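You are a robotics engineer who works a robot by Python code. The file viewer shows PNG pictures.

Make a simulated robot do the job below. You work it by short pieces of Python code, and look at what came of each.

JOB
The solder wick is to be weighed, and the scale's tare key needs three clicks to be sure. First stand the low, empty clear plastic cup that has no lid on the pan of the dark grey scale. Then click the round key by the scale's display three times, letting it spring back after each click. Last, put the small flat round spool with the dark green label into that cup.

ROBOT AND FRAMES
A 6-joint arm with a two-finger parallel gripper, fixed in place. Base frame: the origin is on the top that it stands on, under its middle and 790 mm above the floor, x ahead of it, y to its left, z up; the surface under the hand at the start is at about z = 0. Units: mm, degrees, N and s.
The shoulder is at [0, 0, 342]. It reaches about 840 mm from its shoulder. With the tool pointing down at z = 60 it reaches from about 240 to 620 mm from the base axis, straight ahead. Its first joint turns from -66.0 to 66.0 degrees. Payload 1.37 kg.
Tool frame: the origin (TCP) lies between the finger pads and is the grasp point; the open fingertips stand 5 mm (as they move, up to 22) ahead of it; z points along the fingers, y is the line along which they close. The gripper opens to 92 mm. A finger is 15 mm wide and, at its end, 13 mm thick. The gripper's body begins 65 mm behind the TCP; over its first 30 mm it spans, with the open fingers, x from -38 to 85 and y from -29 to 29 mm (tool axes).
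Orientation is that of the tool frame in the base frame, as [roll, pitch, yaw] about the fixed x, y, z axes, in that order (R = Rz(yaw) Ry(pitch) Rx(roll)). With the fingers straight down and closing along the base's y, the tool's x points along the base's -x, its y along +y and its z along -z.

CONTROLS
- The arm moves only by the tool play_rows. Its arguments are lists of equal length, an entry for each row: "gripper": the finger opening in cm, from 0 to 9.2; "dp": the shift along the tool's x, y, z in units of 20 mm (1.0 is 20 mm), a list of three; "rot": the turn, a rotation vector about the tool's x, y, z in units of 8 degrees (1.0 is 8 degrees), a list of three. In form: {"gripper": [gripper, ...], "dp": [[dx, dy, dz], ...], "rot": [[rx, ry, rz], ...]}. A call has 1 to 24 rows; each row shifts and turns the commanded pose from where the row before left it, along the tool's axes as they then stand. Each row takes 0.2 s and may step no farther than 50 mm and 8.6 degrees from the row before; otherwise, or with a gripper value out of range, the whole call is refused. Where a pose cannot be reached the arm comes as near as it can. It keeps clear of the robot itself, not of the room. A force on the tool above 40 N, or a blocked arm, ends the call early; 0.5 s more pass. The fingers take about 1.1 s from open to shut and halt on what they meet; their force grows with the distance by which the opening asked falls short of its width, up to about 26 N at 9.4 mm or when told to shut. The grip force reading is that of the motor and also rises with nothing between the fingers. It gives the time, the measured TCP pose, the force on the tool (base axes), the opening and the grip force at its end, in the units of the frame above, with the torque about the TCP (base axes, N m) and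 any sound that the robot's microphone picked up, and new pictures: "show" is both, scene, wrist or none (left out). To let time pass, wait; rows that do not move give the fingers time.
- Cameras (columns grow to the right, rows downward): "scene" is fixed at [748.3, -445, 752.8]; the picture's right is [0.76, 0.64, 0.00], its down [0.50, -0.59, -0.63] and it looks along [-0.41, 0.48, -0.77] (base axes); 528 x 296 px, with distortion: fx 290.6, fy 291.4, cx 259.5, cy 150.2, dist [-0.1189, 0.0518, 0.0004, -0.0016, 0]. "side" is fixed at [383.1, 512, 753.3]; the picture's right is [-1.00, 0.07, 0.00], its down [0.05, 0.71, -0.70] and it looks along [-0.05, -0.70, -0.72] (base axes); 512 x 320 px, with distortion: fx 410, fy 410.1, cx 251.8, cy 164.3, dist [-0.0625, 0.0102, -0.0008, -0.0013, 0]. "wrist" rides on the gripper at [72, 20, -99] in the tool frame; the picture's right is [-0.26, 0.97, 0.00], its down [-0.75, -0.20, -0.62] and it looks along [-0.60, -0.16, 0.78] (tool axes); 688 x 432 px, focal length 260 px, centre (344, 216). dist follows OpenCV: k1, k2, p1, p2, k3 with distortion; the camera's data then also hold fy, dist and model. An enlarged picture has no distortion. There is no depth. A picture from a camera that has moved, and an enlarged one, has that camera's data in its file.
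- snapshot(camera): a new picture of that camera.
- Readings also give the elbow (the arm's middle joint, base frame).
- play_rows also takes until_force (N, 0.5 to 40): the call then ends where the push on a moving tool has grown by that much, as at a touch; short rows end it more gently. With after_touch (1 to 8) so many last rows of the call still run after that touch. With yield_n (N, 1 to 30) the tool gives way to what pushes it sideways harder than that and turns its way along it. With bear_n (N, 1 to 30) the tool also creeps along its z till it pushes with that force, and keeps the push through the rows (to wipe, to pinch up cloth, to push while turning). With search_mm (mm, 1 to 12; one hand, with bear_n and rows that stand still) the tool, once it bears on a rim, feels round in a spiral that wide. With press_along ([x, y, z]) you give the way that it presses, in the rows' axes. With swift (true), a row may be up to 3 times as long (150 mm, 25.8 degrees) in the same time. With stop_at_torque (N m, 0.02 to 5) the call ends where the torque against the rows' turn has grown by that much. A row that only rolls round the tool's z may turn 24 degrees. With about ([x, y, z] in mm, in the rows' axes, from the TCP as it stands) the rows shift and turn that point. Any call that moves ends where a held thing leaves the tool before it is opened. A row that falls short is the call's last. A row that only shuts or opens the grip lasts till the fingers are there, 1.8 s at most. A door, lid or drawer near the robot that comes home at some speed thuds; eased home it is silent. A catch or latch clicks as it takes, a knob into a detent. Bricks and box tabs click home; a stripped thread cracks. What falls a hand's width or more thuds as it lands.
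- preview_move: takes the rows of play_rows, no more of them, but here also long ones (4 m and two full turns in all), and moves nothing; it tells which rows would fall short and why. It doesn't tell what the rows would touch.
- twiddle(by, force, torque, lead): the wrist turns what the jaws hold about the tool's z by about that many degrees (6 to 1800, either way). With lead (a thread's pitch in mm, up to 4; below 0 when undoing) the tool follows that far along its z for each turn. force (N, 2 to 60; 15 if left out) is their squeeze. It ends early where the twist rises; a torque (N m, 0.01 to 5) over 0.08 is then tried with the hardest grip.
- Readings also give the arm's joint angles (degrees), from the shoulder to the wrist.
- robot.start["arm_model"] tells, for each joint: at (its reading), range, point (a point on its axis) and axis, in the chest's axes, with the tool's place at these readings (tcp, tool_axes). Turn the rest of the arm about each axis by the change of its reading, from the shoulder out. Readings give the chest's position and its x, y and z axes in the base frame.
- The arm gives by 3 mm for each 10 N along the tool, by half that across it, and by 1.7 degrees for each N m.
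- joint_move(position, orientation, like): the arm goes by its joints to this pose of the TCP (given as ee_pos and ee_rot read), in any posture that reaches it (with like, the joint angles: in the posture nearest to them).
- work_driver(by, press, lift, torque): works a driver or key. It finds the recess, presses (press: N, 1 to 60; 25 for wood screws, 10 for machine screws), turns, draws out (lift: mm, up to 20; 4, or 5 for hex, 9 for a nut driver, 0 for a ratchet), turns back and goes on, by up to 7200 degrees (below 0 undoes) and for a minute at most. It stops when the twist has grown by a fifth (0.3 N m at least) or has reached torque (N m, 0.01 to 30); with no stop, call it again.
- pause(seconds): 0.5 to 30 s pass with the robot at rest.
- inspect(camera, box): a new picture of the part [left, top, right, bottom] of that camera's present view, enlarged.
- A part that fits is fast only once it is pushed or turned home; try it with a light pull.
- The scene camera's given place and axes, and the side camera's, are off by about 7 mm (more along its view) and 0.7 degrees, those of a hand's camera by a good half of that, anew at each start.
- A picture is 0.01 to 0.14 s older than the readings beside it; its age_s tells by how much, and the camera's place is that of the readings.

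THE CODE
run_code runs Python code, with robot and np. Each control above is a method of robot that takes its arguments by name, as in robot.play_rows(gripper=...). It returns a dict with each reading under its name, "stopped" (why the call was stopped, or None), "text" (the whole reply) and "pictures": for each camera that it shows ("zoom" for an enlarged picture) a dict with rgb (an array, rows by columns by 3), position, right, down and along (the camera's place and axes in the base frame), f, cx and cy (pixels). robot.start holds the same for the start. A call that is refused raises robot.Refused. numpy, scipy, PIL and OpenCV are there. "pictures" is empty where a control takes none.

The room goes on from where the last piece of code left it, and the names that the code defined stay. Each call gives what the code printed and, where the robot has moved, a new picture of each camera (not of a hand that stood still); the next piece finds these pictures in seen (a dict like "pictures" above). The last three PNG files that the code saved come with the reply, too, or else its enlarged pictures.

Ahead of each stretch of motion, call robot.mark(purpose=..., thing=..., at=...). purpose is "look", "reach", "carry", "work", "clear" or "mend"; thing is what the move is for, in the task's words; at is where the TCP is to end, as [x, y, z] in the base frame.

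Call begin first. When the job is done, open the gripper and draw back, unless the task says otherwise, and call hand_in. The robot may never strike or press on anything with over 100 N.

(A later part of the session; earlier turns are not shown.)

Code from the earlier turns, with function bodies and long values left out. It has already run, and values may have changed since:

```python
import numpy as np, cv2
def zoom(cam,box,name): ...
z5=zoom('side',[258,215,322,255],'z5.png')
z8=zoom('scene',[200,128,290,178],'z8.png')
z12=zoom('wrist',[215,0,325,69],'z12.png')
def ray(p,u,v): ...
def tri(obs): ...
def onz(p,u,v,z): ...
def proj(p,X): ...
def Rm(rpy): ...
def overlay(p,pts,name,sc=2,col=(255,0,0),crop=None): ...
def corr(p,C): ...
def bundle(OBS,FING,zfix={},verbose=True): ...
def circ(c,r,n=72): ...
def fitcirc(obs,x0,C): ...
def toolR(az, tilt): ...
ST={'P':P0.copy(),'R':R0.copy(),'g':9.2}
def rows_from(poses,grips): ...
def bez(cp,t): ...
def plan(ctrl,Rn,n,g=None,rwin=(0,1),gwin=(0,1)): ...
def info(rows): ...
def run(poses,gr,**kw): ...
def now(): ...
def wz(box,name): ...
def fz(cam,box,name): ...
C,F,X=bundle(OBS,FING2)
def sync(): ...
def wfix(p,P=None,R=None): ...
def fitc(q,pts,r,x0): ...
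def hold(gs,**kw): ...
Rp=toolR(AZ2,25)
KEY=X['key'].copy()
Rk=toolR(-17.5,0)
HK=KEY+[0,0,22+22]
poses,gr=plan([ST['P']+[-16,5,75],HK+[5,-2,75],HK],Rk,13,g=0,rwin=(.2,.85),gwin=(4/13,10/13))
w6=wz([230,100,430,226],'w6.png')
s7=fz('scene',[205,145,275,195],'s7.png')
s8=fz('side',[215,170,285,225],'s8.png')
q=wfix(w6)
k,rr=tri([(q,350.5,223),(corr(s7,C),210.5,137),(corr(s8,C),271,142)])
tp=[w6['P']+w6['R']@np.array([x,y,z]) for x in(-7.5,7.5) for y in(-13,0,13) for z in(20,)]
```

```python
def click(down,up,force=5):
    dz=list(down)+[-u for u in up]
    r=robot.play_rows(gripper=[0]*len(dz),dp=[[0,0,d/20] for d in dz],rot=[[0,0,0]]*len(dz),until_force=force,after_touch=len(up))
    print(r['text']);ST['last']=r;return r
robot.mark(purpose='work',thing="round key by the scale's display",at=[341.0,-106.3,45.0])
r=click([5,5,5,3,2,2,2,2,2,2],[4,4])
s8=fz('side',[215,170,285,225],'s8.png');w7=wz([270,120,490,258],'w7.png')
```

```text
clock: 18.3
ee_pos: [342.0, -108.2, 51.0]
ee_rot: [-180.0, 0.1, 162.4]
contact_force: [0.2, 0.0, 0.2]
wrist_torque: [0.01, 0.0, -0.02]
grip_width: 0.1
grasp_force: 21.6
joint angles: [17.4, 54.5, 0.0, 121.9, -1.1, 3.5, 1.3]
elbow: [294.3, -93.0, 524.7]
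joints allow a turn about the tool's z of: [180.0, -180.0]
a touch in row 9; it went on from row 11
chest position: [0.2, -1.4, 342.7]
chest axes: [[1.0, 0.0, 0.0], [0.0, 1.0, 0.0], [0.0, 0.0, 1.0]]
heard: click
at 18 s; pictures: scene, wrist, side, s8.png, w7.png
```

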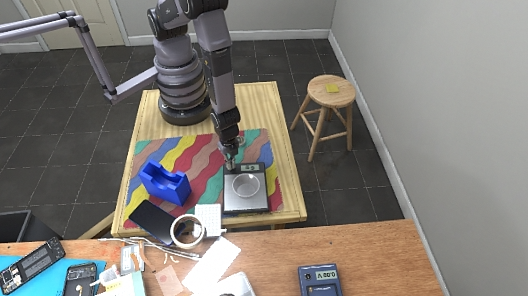

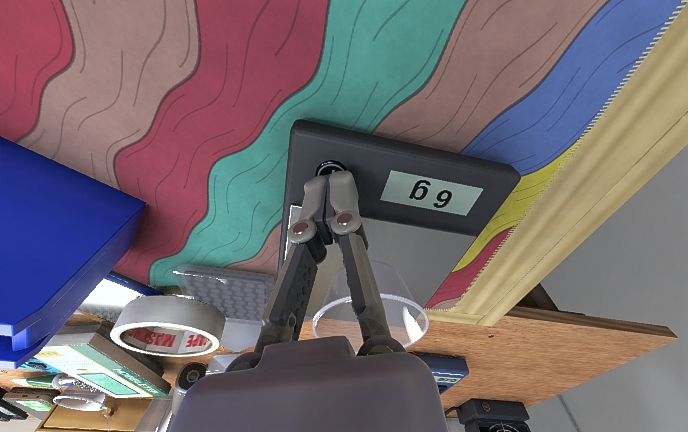

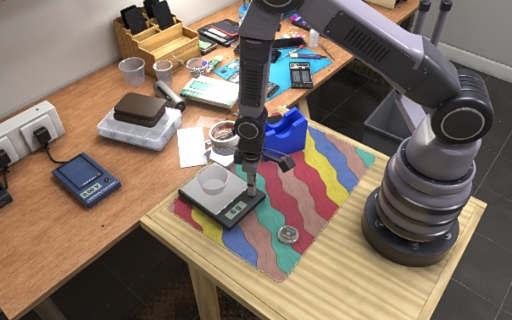

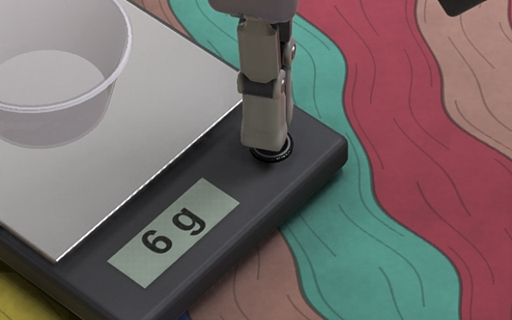

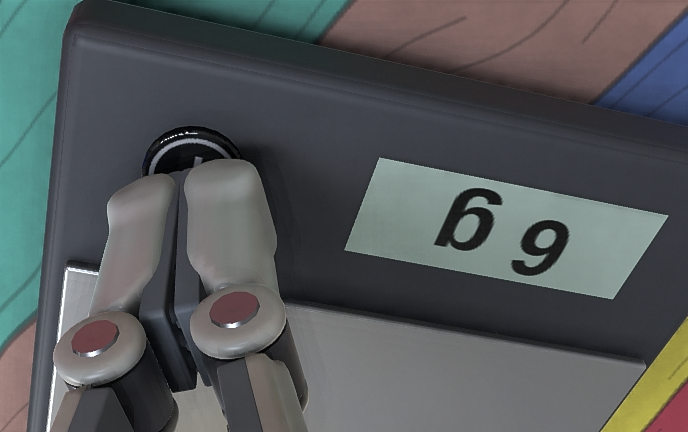

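```python
def click(down,up,force=5,lat=(0,0)):
    dz=list(down)+[-u for u in up];dp=[[0,0,d/20] for d in dz];dp[0][0]=lat[0]/20;dp[0][1]=lat[1]/20
    r=robot.play_rows(gripper=[0]*len(dz),dp=dp,rot=[[0,0,0]]*len(dz),until_force=force,after_touch=len(up))
    print(r['text']);ST['last']=r;return r
d=Rk.T@(np.array([341,-106.4,51])-ST['last']['ee_pos']);print(d)
r=click([2.5,2,2,2,2,2],[4,4],lat=(float(d[0])*.7,float(d[1])*.7))
s8=fz('side',[215,170,285,225],'s8.png');w7=wz([270,120,490,258],'w7.png')
```

```text
[1.49 1.42 0.  ]
clock: 20.7
ee_pos: [341.0, -105.5, 51.5]
ee_rot: [-180.0, 0.1, 162.4]
contact_force: [-0.1, 0.5, -0.1]
wrist_torque: [-0.01, 0.01, 0.02]
grip_width: 0.1
grasp_force: 21.5
joint angles: [17.2, 54.5, 0.0, 122.2, -1.3, 3.1, 1.6]
elbow: [294.3, -93.0, 524.7]
joints allow a turn about the tool's z of: [180.0, -180.0]
a touch in row 6; it went on from row 7
chest position: [0.2, -1.4, 342.7]
chest axes: [[1.0, 0.0, 0.0], [0.0, 1.0, 0.0], [0.0, 0.0, 1.0]]
heard: click
at 21 s; pictures: scene, wrist, side, s8.png, w7.png
```

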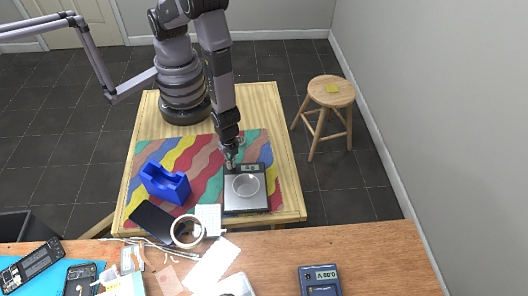

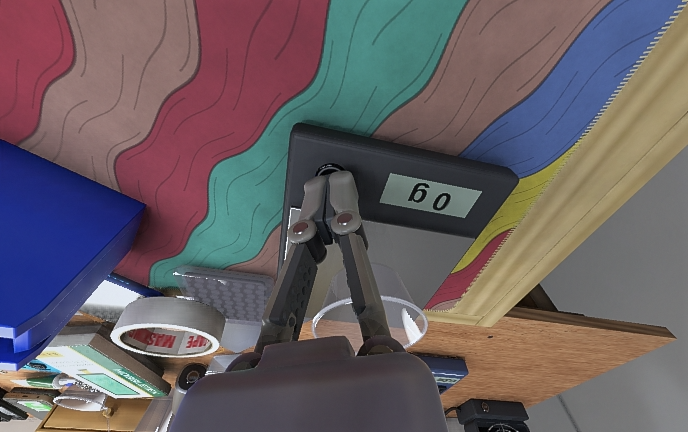

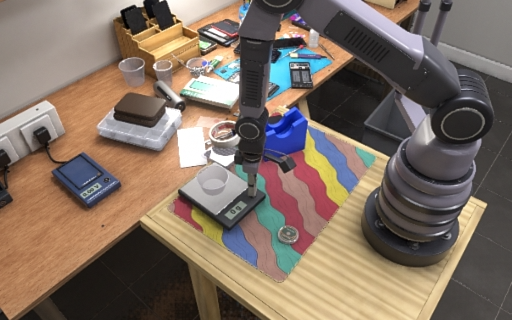

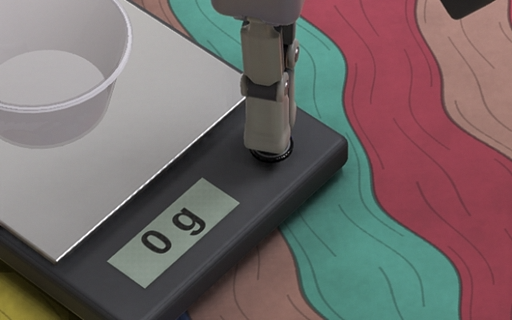

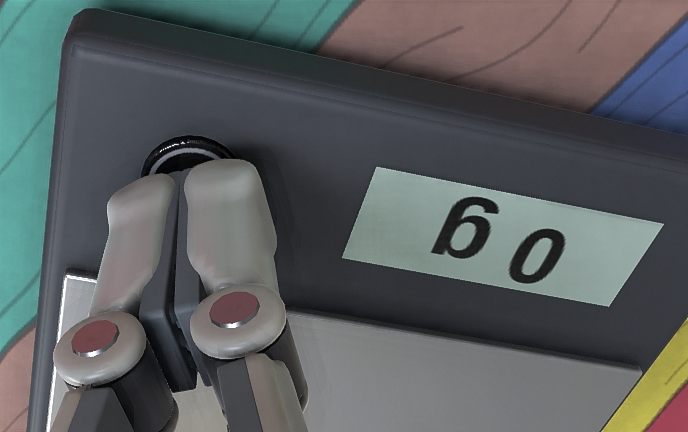

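```python
r=click([2.5,2,2,2,2,2,1.5],[4,6])
s8=fz('side',[215,170,285,225],'s8.png');w7=wz([270,120,490,258],'w7.png')
```

```text
clock: 23.1
ee_pos: [341.8, -106.7, 53.0]
ee_rot: [-180.0, 0.1, 162.4]
contact_force: [1.5, -0.6, 0.7]
wrist_torque: [0.01, 0.02, -0.01]
grip_width: 0.1
grasp_force: 21.2
joint angles: [17.2, 54.2, 0.0, 122.2, -1.1, 3.5, 1.4]
elbow: [294.5, -90.6, 525.5]
joints allow a turn about the tool's z of: [180.0, -180.0]
a touch in row 6; it went on from row 8
chest position: [0.2, -1.4, 342.7]
chest axes: [[1.0, 0.0, 0.0], [0.0, 1.0, 0.0], [0.0, 0.0, 1.0]]
heard: click
at 23 s; pictures: scene, wrist, side, s8.png, w7.png
```

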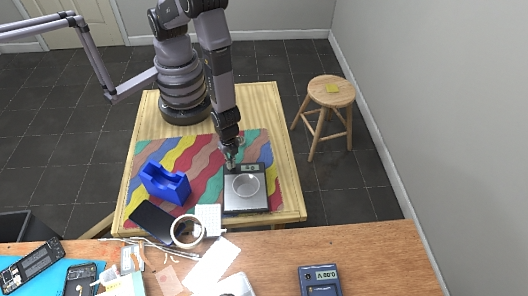

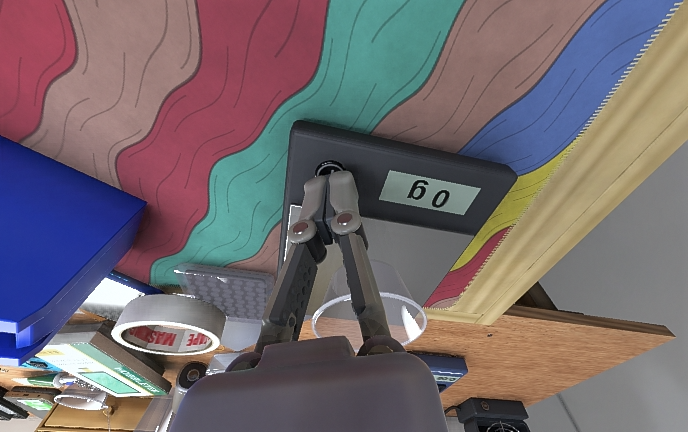

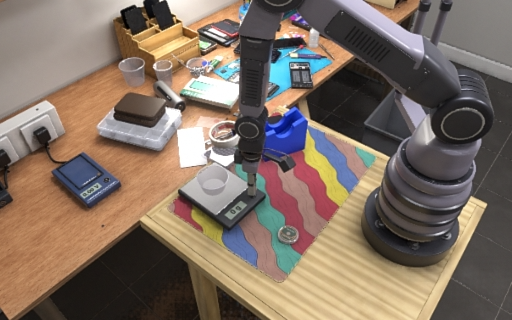

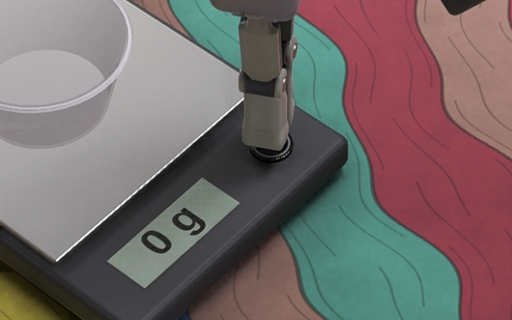

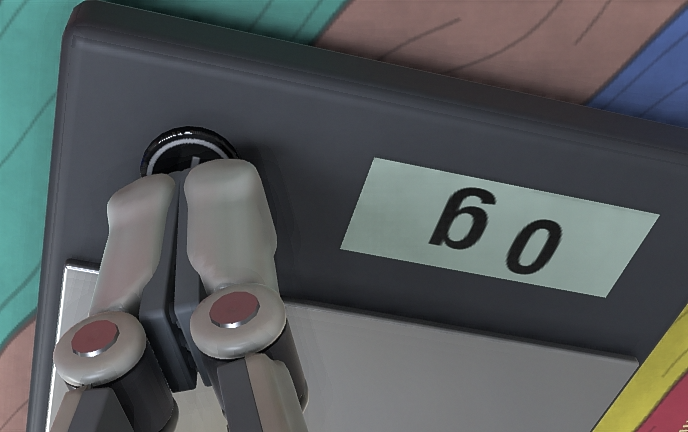

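```python
ST['R']=Rk.copy();ST['g']=0;sync()
SP=X['spool'].copy();Rs=toolR(0,0)
HS=np.array([SP[0],SP[1],52.]);GS=np.array([SP[0],SP[1],20.])
poses,gr=plan([ST['P']+[-3,5,38],HS+[4,-6,42],HS],Rs,9,g=6.4,rwin=(.1,.9),gwin=(1/9,7/9))
print(np.array([p for p,_ in poses]))
pv=robot.preview_move(**rows_from(poses+[(GS,Rs)],gr+[6.4]))['text'];print(pv)
if 'every row is in reach' in pv:
    robot.mark(purpose='reach',thing='small flat round spool with the dark green label',at=[float(a) for a in GS])
    r=run(poses,gr)
    w8=wz([230,80,450,218],'w8.png');s9=fz('scene',[205,115,275,165],'s9.png');s10=fz('side',[250,205,330,255],'s10.png')
```

```text
[[ 340.05 -103.95   61.24]
 [ 334.2   -94.98   70.93]
 [ 324.53  -80.22   78.22]
 [ 312.57  -62.03   82.01]
 [ 299.84  -42.7    82.04]
 [ 287.86  -24.53   78.17]
 [ 278.25   -9.97   70.48]
 [ 272.6    -1.42   60.31]
 [ 270.87    1.19   52.  ]]
every row is in reach
rows 9 max step 23.1 max turn 3.3
clock: 25.4
ee_pos: [269.3, 3.4, 52.1]
ee_rot: [180.0, 0.0, -179.9]
contact_force: [0.0, 0.6, 0.2]
wrist_torque: [-0.03, 0.0, 0.03]
grip_width: 64.2
grasp_force: 0.0
joint angles: [-0.5, 54.2, 0.0, 139.9, -0.1, -14.1, 0.6]
elbow: [311.2, 4.7, 527.2]
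joints allow a turn about the tool's z of: [170.0, -170.0]
chest position: [0.2, -1.4, 342.7]
chest axes: [[1.0, 0.0, 0.0], [0.0, 1.0, 0.0], [0.0, 0.0, 1.0]]
err [-1.57  2.21  0.1 ]
at 25 s; pictures: scene, wrist, side, w8.png, s9.png, s10.png
```

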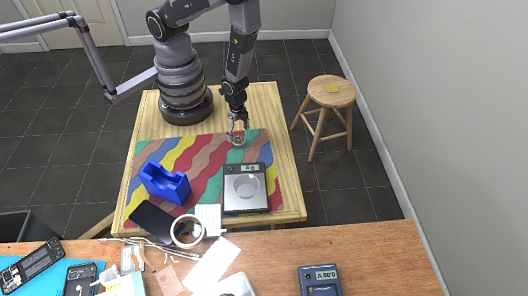

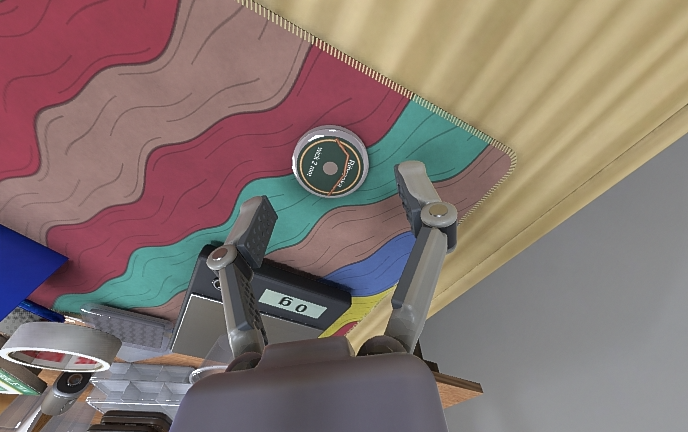

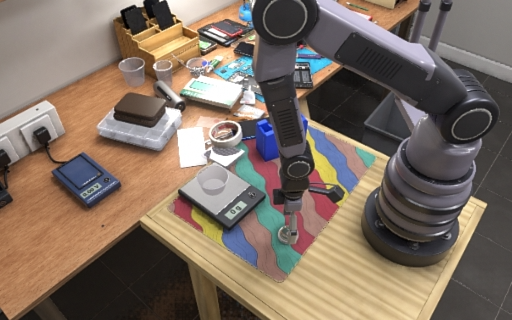

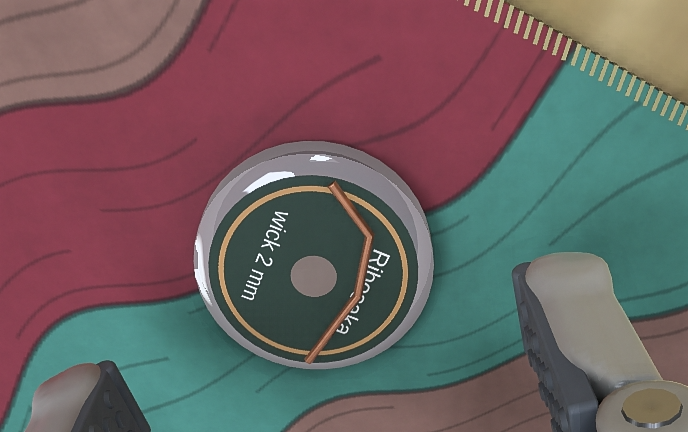

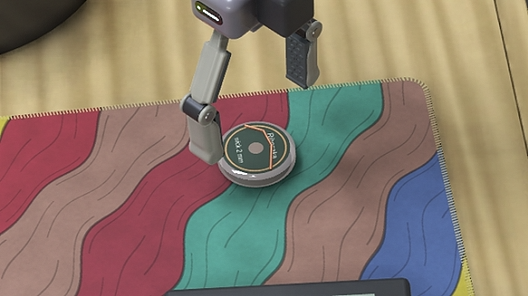

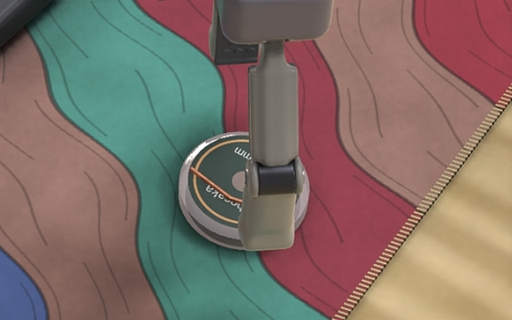

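```python
q=wfix(w8)
k,rr=tri([(q,313.5,276),(corr(z5,C),241.5,147),(corr(z8,C),227,71.5),(corr(z12,C),315.5,204)]);print(k,rr,'tool',w8['R'].T@(k-w8['P']))
ring0=[(z12,[(215,180),(414,225),(300,82),(330,322)])]
print('ring in first view',[np.linalg.norm(onz(corr(z12,C),u,v,12)[:2]-X['spool'][:2]) for u,v in ring0[0][1]])
for z in(10,11,12,13,14):
    c=onz(q,313.5,276,z);print(z,c,[round(np.linalg.norm(onz(q,u,v,z)-c),2) for u,v in[(221,265),(405,275),(310,188),(315,352)]])
print('mat',tri([(q,566,57),(corr(s9,C),288,92),(corr(s10,C),337,317)]))
print('mat line end',tri([(q,379,59),(corr(z12,C),186,43)]))
print('mat line end',tri([(q,196,140),(corr(z12,C),63,200)]))
for zz in (0,2,4):
    print(zz,[np.linalg.norm(onz(corr(z5,C),u,v,zz)[:2]-k[:2]) for u,v in[(245,233)]],[np.linalg.norm(onz(q,u,v,zz)[:2]-onz(q,313.5,276,12)[:2]) for u,v in[(318,141)]])
print([np.linalg.norm(onz(q,u,v,9.5)[:2]-onz(q,313.5,276,12)[:2]) for u,v in[(194,260),(431,270),(318,153),(313,369)]])
```

```text
[270.54   1.23  11.51] [0.5, 0.3, 0.3, 0.4] tool [-1.24 -2.17 40.59]
ring in first view [17.31896980375617, 17.26212688989081, 17.048448773755588, 17.805608461566827]
10 [270.73   1.1   10.  ] [17.38, 17.28, 17.34, 17.29]
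11 [270.21   1.29  11.  ] [17.26, 17.15, 17.22, 17.16]
12 [269.69   1.49  12.  ] [17.13, 17.03, 17.09, 17.03]
13 [269.17   1.69  13.  ] [17.0, 16.9, 16.96, 16.91]
14 [268.65   1.89  14.  ] [16.87, 16.78, 16.84, 16.78]
mat (array([246.52,  52.1 ,   1.75]), [0.4, 1.0, 1.0])
mat line end (array([237.99,  11.25,  40.27]), [15.5, 15.5])
mat line end (array([253.9 , -33.86, -13.06]), [16.7, 16.7])
0 [20.18358027442493] [20.895777964857395]
2 [21.51362549904451] [21.629914423537947]
4 [22.845250781375135] [22.364181617946723]
[22.45821673153826, 22.06531975927885, 22.32009599467881, 22.971610725216642]
at 25 s; pictures: none, as the robot has not moved
```

```python
sync();GS=np.array([270.4,1.3,19.7])
poses,gr=plan([GS],Rs,4,g=5.8)
robot.mark(purpose='reach',thing='small flat round spool with the dark green label',at=[float(a) for a in GS])
r=run(poses,gr)
w9=wz([230,100,450,238],'w9.png');q=wfix(w9)
s9=fz('scene',[205,115,275,165],'s9.png');s10=fz('side',[250,205,330,255],'s10.png')
```

```text
rows 4 max step 10.3 max turn 0.0
clock: 26.6
ee_pos: [270.2, -0.6, 18.7]
ee_rot: [180.0, 0.0, -179.9]
contact_force: [-0.1, -0.5, 0.4]
wrist_torque: [0.02, -0.01, -0.01]
grip_width: 58.0
grasp_force: 0.1
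joint angles: [0.1, 60.6, 0.0, 137.1, -0.1, -17.7, 0.0]
elbow: [327.8, -2.8, 492.8]
joints allow a turn about the tool's z of: [170.0, -170.0]
chest position: [0.2, -1.4, 342.7]
chest axes: [[1.0, 0.0, 0.0], [0.0, 1.0, 0.0], [0.0, 0.0, 1.0]]
err [-0.2 -1.9 -1. ]
at 27 s; pictures: scene, wrist, side, w9.png, s9.png, s10.png
```

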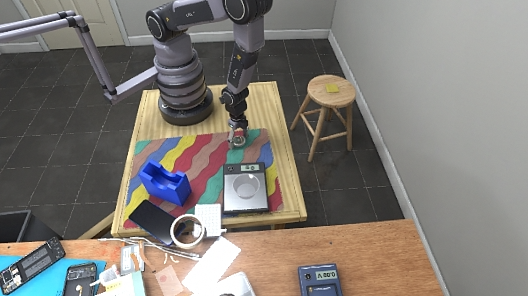

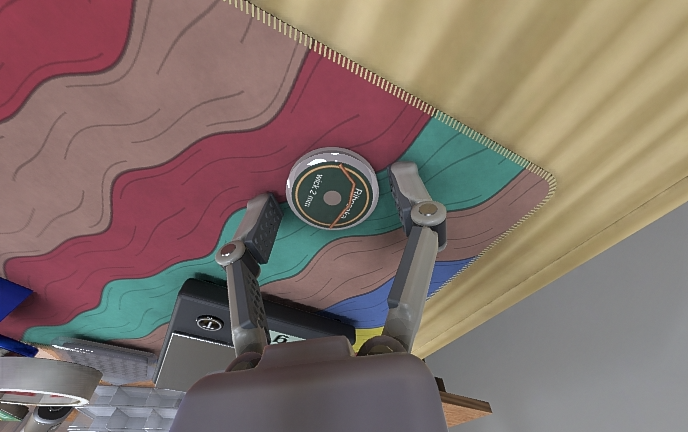

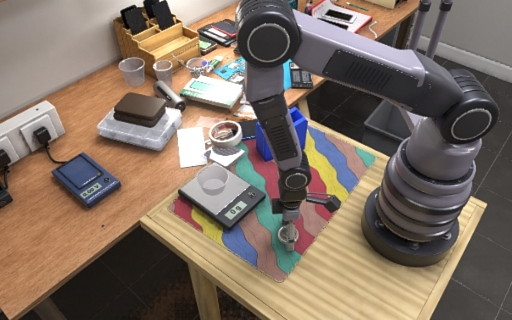

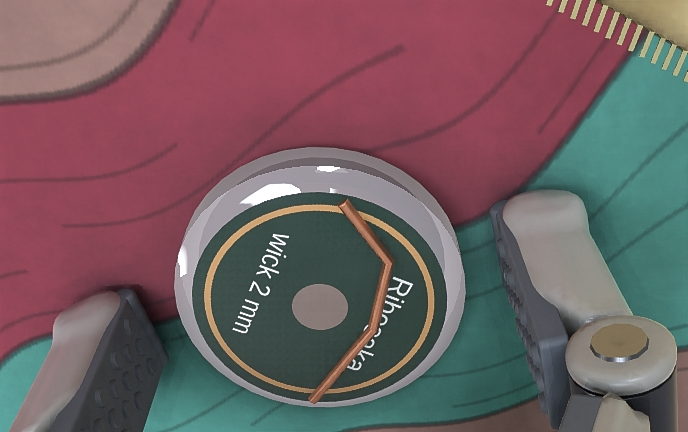

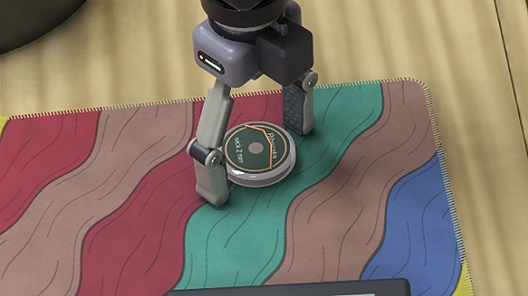

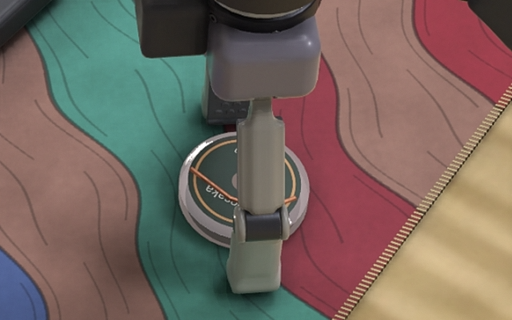

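```python
for z in(9,10,11,12,13):
    c=onz(q,320,307,z);print(z,w9['R'].T@(c-w9['P']),[round(np.linalg.norm(onz(q,u,v,z)-c),2) for u,v in[(208,297),(430,305),(315,208),(320,391)]])
r=hold([3.9])
w10=wz([230,100,450,238],'w10.png')
cu1=fz('side',[185,155,245,200],'cu1.png');cu2=fz('scene',[220,162,275,205],'cu2.png')
```

```text
9 [-0.67  0.31  9.7 ] [17.47, 17.26, 17.39, 17.55]
10 [0.   0.55 8.7 ] [17.3, 17.09, 17.22, 17.39]
11 [0.68 0.78 7.7 ] [17.13, 16.93, 17.05, 17.22]
12 [1.35 1.02 6.7 ] [16.96, 16.76, 16.89, 17.05]
13 [2.02 1.25 5.7 ] [16.8, 16.6, 16.72, 16.88]
clock: 27.4
ee_pos: [270.4, 0.7, 22.0]
ee_rot: [179.9, 0.0, -179.9]
contact_force: [-0.3, -1.2, 4.9]
mean force: [-0.05, -0.28, 3.5]
wrist_torque: [0.06, -0.02, 0.0]
grip_width: 44.1
grasp_force: 10.9
joint angles: [0.1, 60.2, 0.0, 137.3, -0.3, -17.5, 0.1]
elbow: [325.7, -1.2, 493.1]
joints allow a turn about the tool's z of: [170.0, -170.0]
chest position: [0.2, -1.4, 342.7]
chest axes: [[1.0, 0.0, 0.0], [0.0, 1.0, 0.0], [0.0, 0.0, 1.0]]
at 27 s; pictures: scene, wrist, side, w10.png, cu1.png, cu2.png
```

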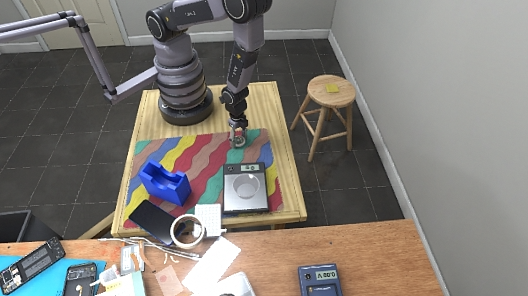

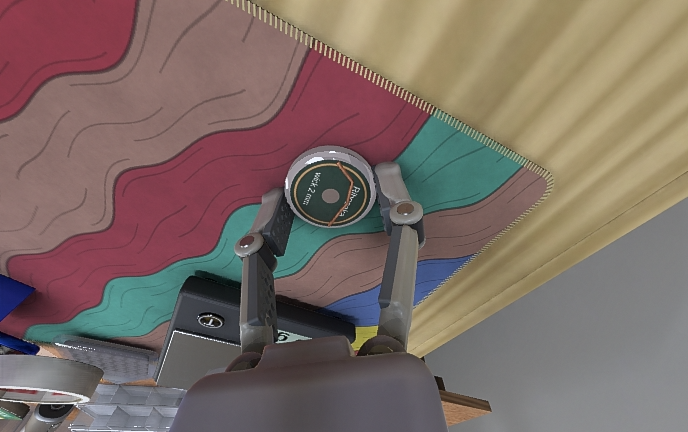

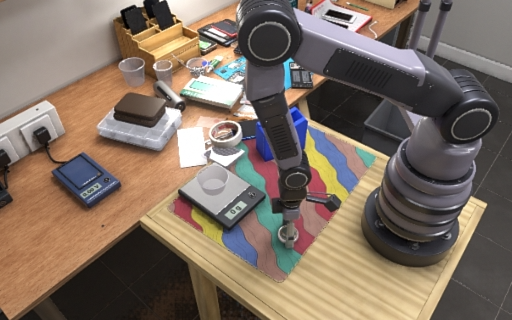

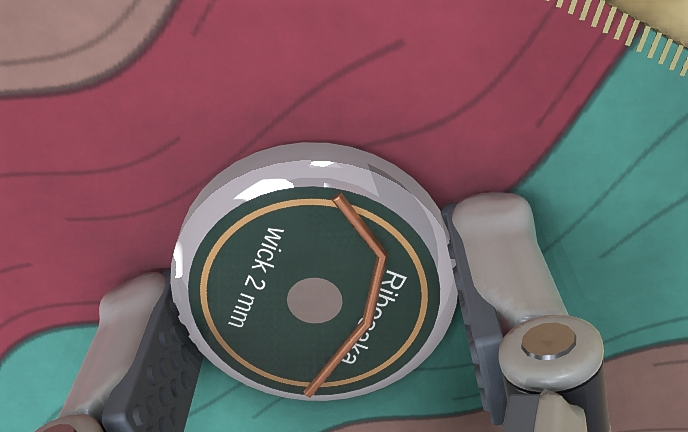

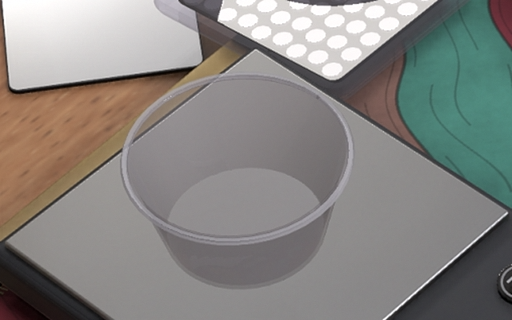

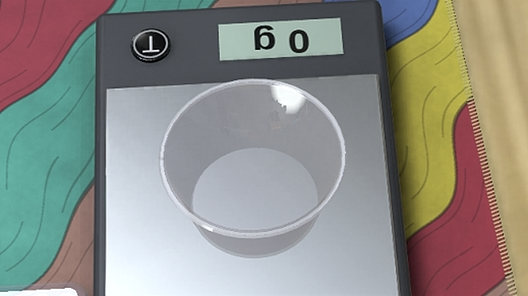

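```python
rim3=[(cu1,[(121,165),(354,152),(240,73),(235,245)]),(cu2,[(160,160),(348,155),(255,79),(252,238)])]
c3,s=fitcirc(rim3,[430,-136,60,38],C);print(c3,s)
bot3=[(cu1,[(255,168),(245,289),(325,225)]),(cu2,[(255,148),(255,258),(192,200),(318,198)])]
print(fitcirc(bot3,[430,-136,26,26],C))
overlay(corr(cu1,C),list(circ(c3,c3[3])),'o1.png')
Rc=toolR(-17.6,0)
ST['P']=np.array([270.4,0.7,20.7]);ST['g']=3.9
HC=np.array([c3[0],c3[1],c3[2]+1.5+19+14])
poses,gr=plan([ST['P']+[0,0,95],HC+[-12,10,40],HC],Rc,12,rwin=(.15,.9))
for p,R in poses: print(p,'tip z',round(p[2]-19.5,1),'dist to cup',round(np.hypot(*(p[:2]-c3[:2])),1))
print(robot.preview_move(**rows_from(poses,gr))['text'])
```

```text
[ 432.3  -135.82   60.88   38.06] 0.30315479904626425
(array([ 432.2 , -136.18,   25.87,   26.72]), 0.24005169310515315)
[271.03   0.17  31.2 ] tip z 11.7 dist to cup 210.9
[274.51  -2.77  46.65] tip z 27.2 dist to cup 206.4
[283.11 -10.03  64.5 ] tip z 45.0 dist to cup 195.1
[297.42 -22.1   81.39] tip z 61.9 dist to cup 176.4
[316.13 -37.89  95.27] tip z 75.8 dist to cup 151.9
[337.41 -55.84 105.46] tip z 86.0 dist to cup 124.1
[359.54 -74.51 111.91] tip z 92.4 dist to cup 95.1
[380.96 -92.58 114.75] tip z 95.3 dist to cup 67.1
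[ 400.27 -108.86  114.17] tip z 94.7 dist to cup 41.9
[ 416.17 -122.25  110.32] tip z 90.8 dist to cup 21.1
[ 427.29 -131.61  103.47] tip z 84.0 dist to cup 6.5
[ 432.3  -135.82   95.38] tip z 75.9 dist to cup 0.0
every row is in reach
at 27 s; pictures: scene, wrist, side, o1.png
```

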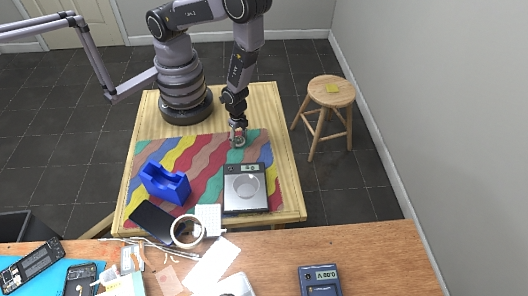

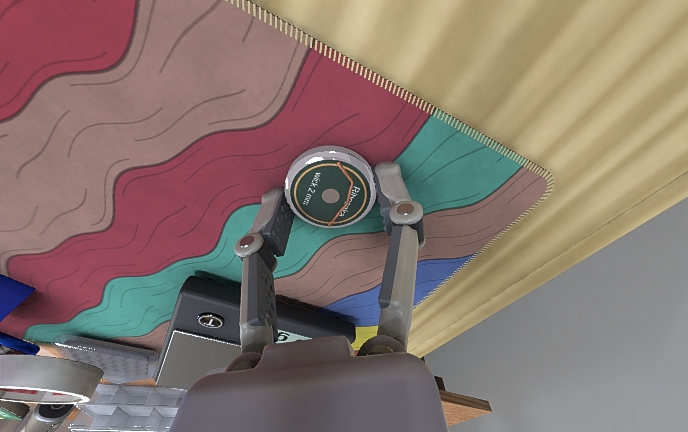

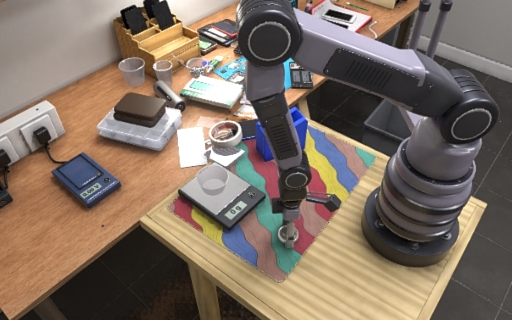

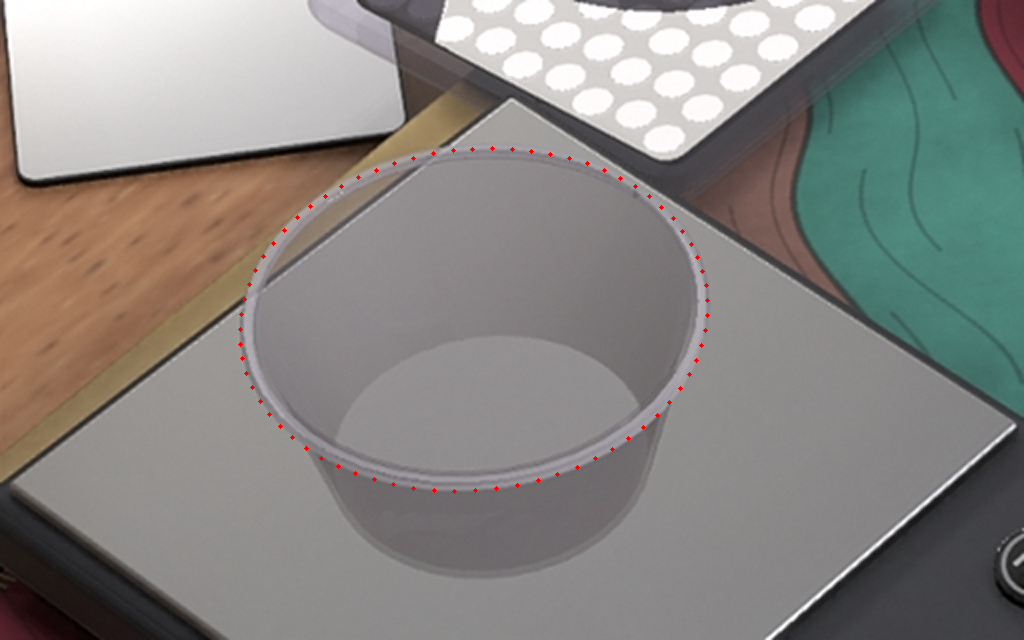

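```python
robot.mark(purpose='carry',thing='small flat round spool with the dark green label',at=[float(c3[0]),float(c3[1]),82.0])
r=run(poses,gr)
w11=wz([210,90,450,241],'w11.png');q=wfix(w11)
cu3=fz('side',[180,140,252,200],'cu3.png');cu4=fz('scene',[215,155,280,205],'cu4.png')
overlay(q,list(circ(c3,c3[3]))+list(circ([c3[0],c3[1],25.9],26.6)),'o1.png')
```

```text
rows 12 max step 29.7 max turn 2.7
clock: 30.3
ee_pos: [432.7, -139.0, 94.6]
ee_rot: [-180.0, 0.0, 162.1]
contact_force: [0.7, 0.5, 1.0]
wrist_torque: [-0.03, 0.01, -0.01]
grip_width: 44.1
grasp_force: 11.2
joint angles: [17.6, 53.7, 0.0, 101.1, 0.0, 25.1, 0.1]
elbow: [294.1, -89.8, 529.5]
joints allow a turn about the tool's z of: [170.0, -170.0]
chest position: [0.2, -1.4, 342.7]
chest axes: [[1.0, 0.0, 0.0], [0.0, 1.0, 0.0], [0.0, 0.0, 1.0]]
err [ 0.4  -3.18 -0.78]
at 30 s; pictures: scene, wrist, side, cu3.png, cu4.png, o1.png
```

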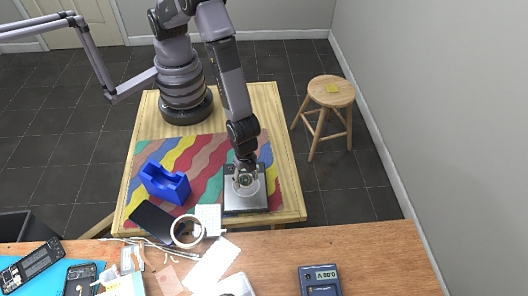

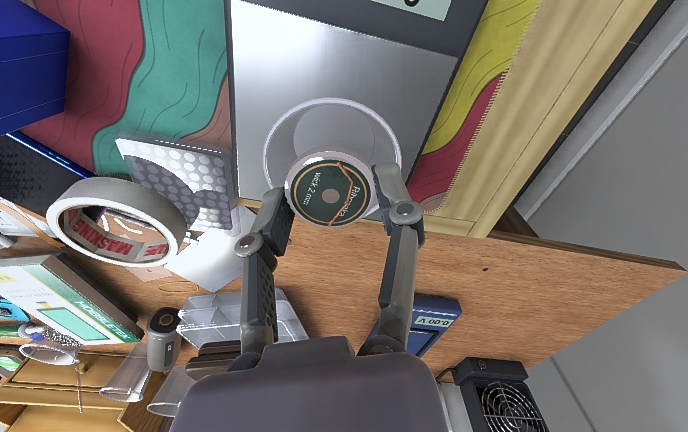

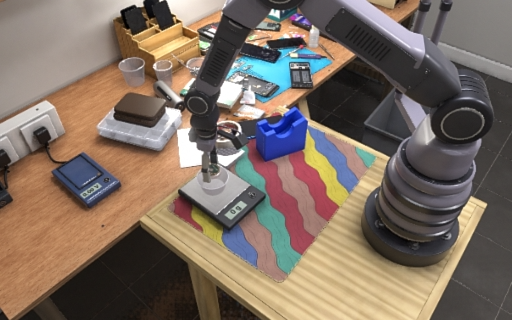

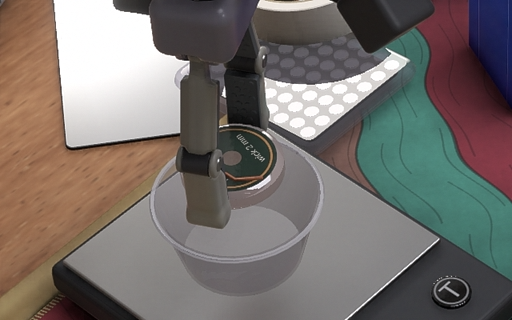

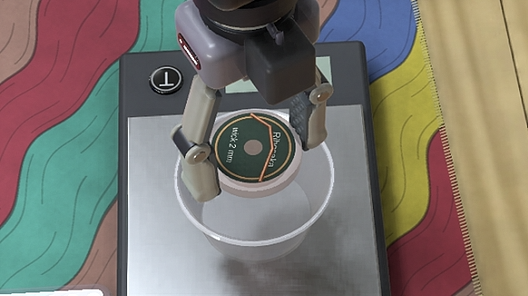

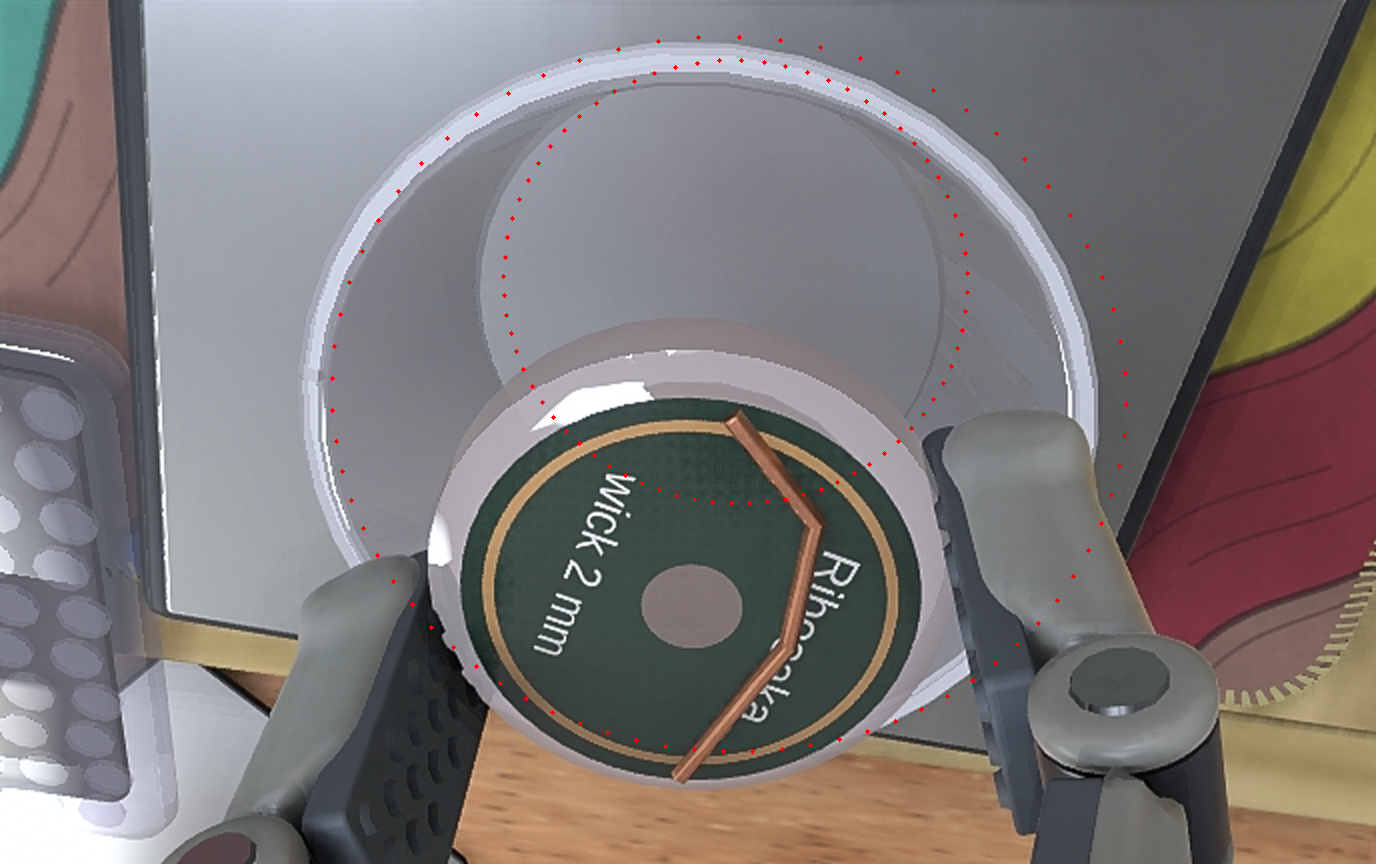

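```python
pts=[(151,200),(549,205),(345,21),(215,72),(480,78),(178,278),(465,352)]
x,f=fitc(q,pts,38.0,np.array([432,-139,61.]));ct=w11['R'].T@(x-w11['P']);print('cup',x,f,ct)
pts=[(245,292),(446,297),(345,213),(345,381),(275,238),(420,245)]
xs,f=fitc(q,pts,17.2,np.array([432,-139,85.]));st=w11['R'].T@(xs-w11['P']);print('spool',xs,f,st)
print('spool by fixed cams',tri([(corr(cu3,C),232,158),(corr(cu4,C),254,147)]))
overlay(q,list(circ(x,38))+list(circ(x-[0,0,35],26.6))+list(circ(xs,17.2)),'o1.png')
```

```text
cup [ 431.68 -138.5    61.28] [1.43 0.63 4.04 1.82 5.04 3.66 2.15] [ 1.13  0.16 33.32]
spool [ 432.04 -138.92   85.34] [0.73 1.12 1.44 0.49 1.42 1.48] [ 0.66 -0.13  9.26]
spool by fixed cams (array([ 432.57, -135.89,   85.31]), [0.4, 0.4])
at 30 s; pictures: o1.png
```

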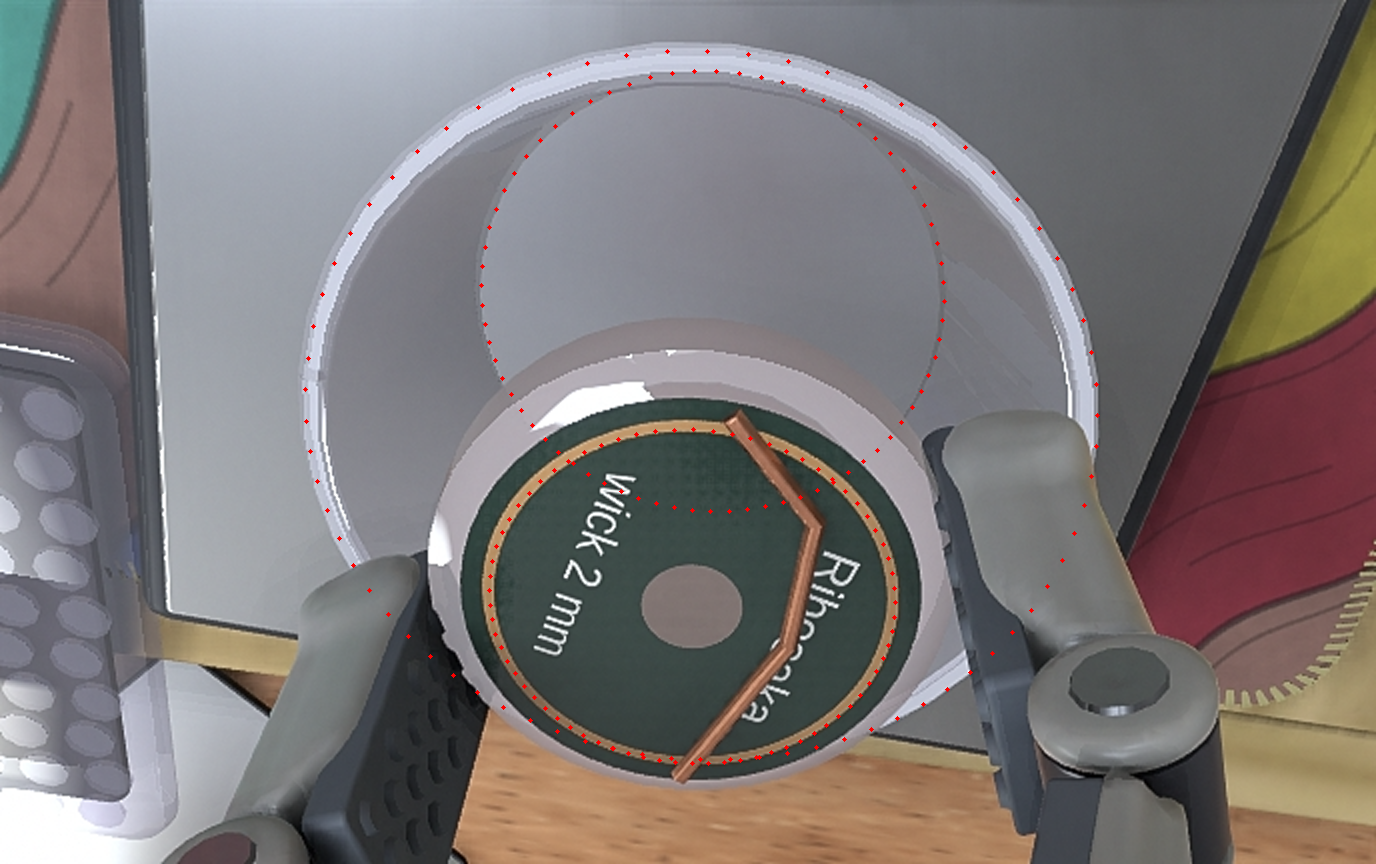

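```python
ST['P']=np.array([432.3,-135.8,95.0])
poses=[(ST['P']+[0,0,-d],Rc) for d in(4.5,8.5,11,12.5)]
r=run(poses,[3.9]*4,until_force=2.5)
w12=wz([210,90,450,241],'w12.png');cu3=fz('side',[180,140,252,200],'cu3.png');cu4=fz('scene',[215,155,280,205],'cu4.png')
```

```text
rows 4 max step 4.5 max turn 0.0
clock: 31.4
ee_pos: [433.4, -137.1, 81.0]
ee_rot: [179.9, 0.1, 162.3]
contact_force: [0.3, 0.3, 1.4]
wrist_torque: [0.04, 0.0, 0.0]
grip_width: 44.1
grasp_force: 10.6
joint angles: [17.5, 55.4, 0.0, 100.8, 0.2, 23.7, 0.0]
elbow: [297.0, -94.1, 521.5]
joints allow a turn about the tool's z of: [170.0, -170.0]
chest position: [0.2, -1.4, 342.7]
chest axes: [[1.0, 0.0, 0.0], [0.0, 1.0, 0.0], [0.0, 0.0, 1.0]]
err [ 1.1 -1.3 -1.5]
at 31 s; pictures: scene, wrist, side, w12.png, cu3.png, cu4.png
```

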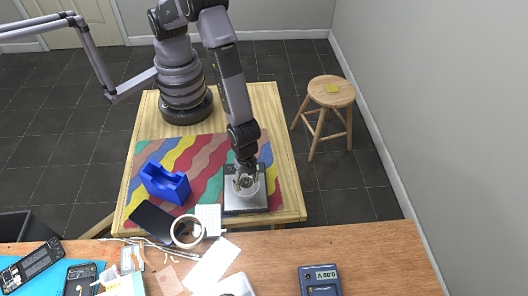

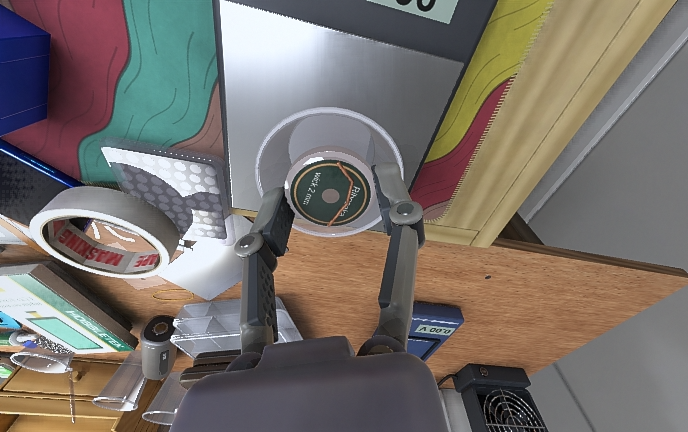

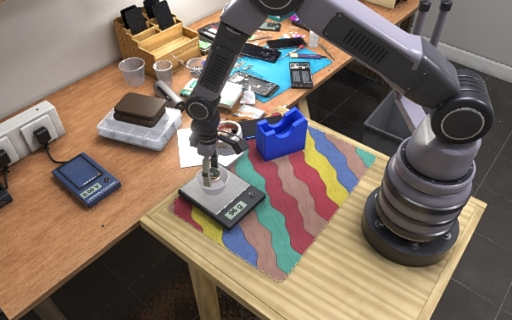

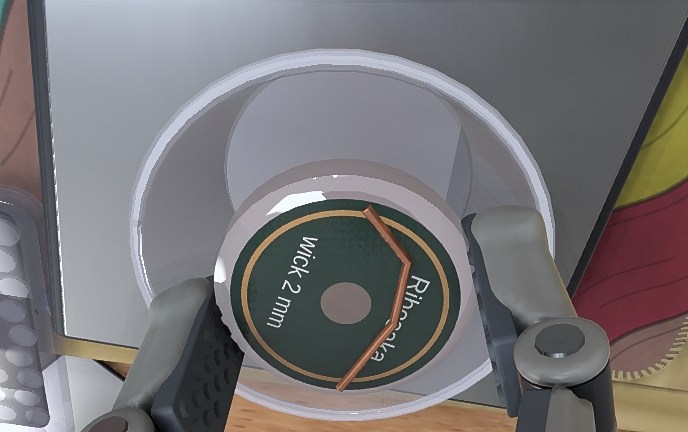

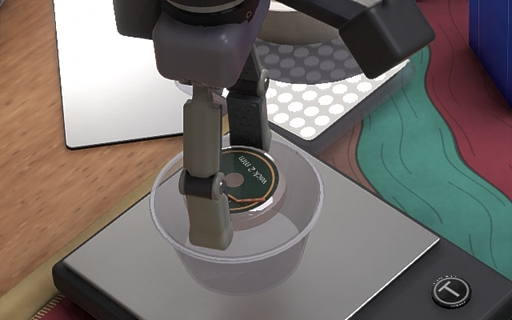

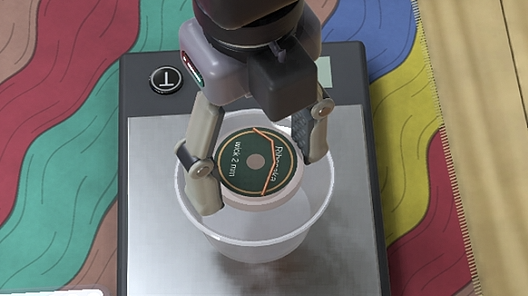

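```python
robot.mark(purpose='clear',thing='small flat round spool with the dark green label',at=[432.3,-135.8,84.0])
r=robot.play_rows(gripper=[3.9,5.0,5.0,5.0],dp=[[0,0,-1.3/20],[0,0,0],[0,0,0],[0,0,0]],rot=[[0,0,0]]*4);print(r['text']);ST['last']=r;ST['g']=5.0
w13=wz([210,70,450,221],'w13.png');cu3=fz('side',[175,145,275,230],'cu3.png');cu4=fz('scene',[215,155,280,205],'cu4.png')
```

```text
clock: 32.4
ee_pos: [432.0, -136.8, 82.2]
ee_rot: [179.9, 0.0, 162.2]
contact_force: [-0.4, 0.0, 0.6]
mean force: [-0.17, -0.05, -0.08]
wrist_torque: [0.01, 0.0, 0.02]
grip_width: 50.1
grasp_force: 0.1
joint angles: [17.6, 55.2, 0.0, 100.8, 0.1, 23.9, 0.1]
elbow: [296.1, -93.5, 517.0]
joints allow a turn about the tool's z of: [170.0, -170.0]
chest position: [0.2, -1.4, 342.7]
chest axes: [[1.0, 0.0, 0.0], [0.0, 1.0, 0.0], [0.0, 0.0, 1.0]]
at 32 s; pictures: scene, wrist, side, w13.png, cu3.png, cu4.png
```

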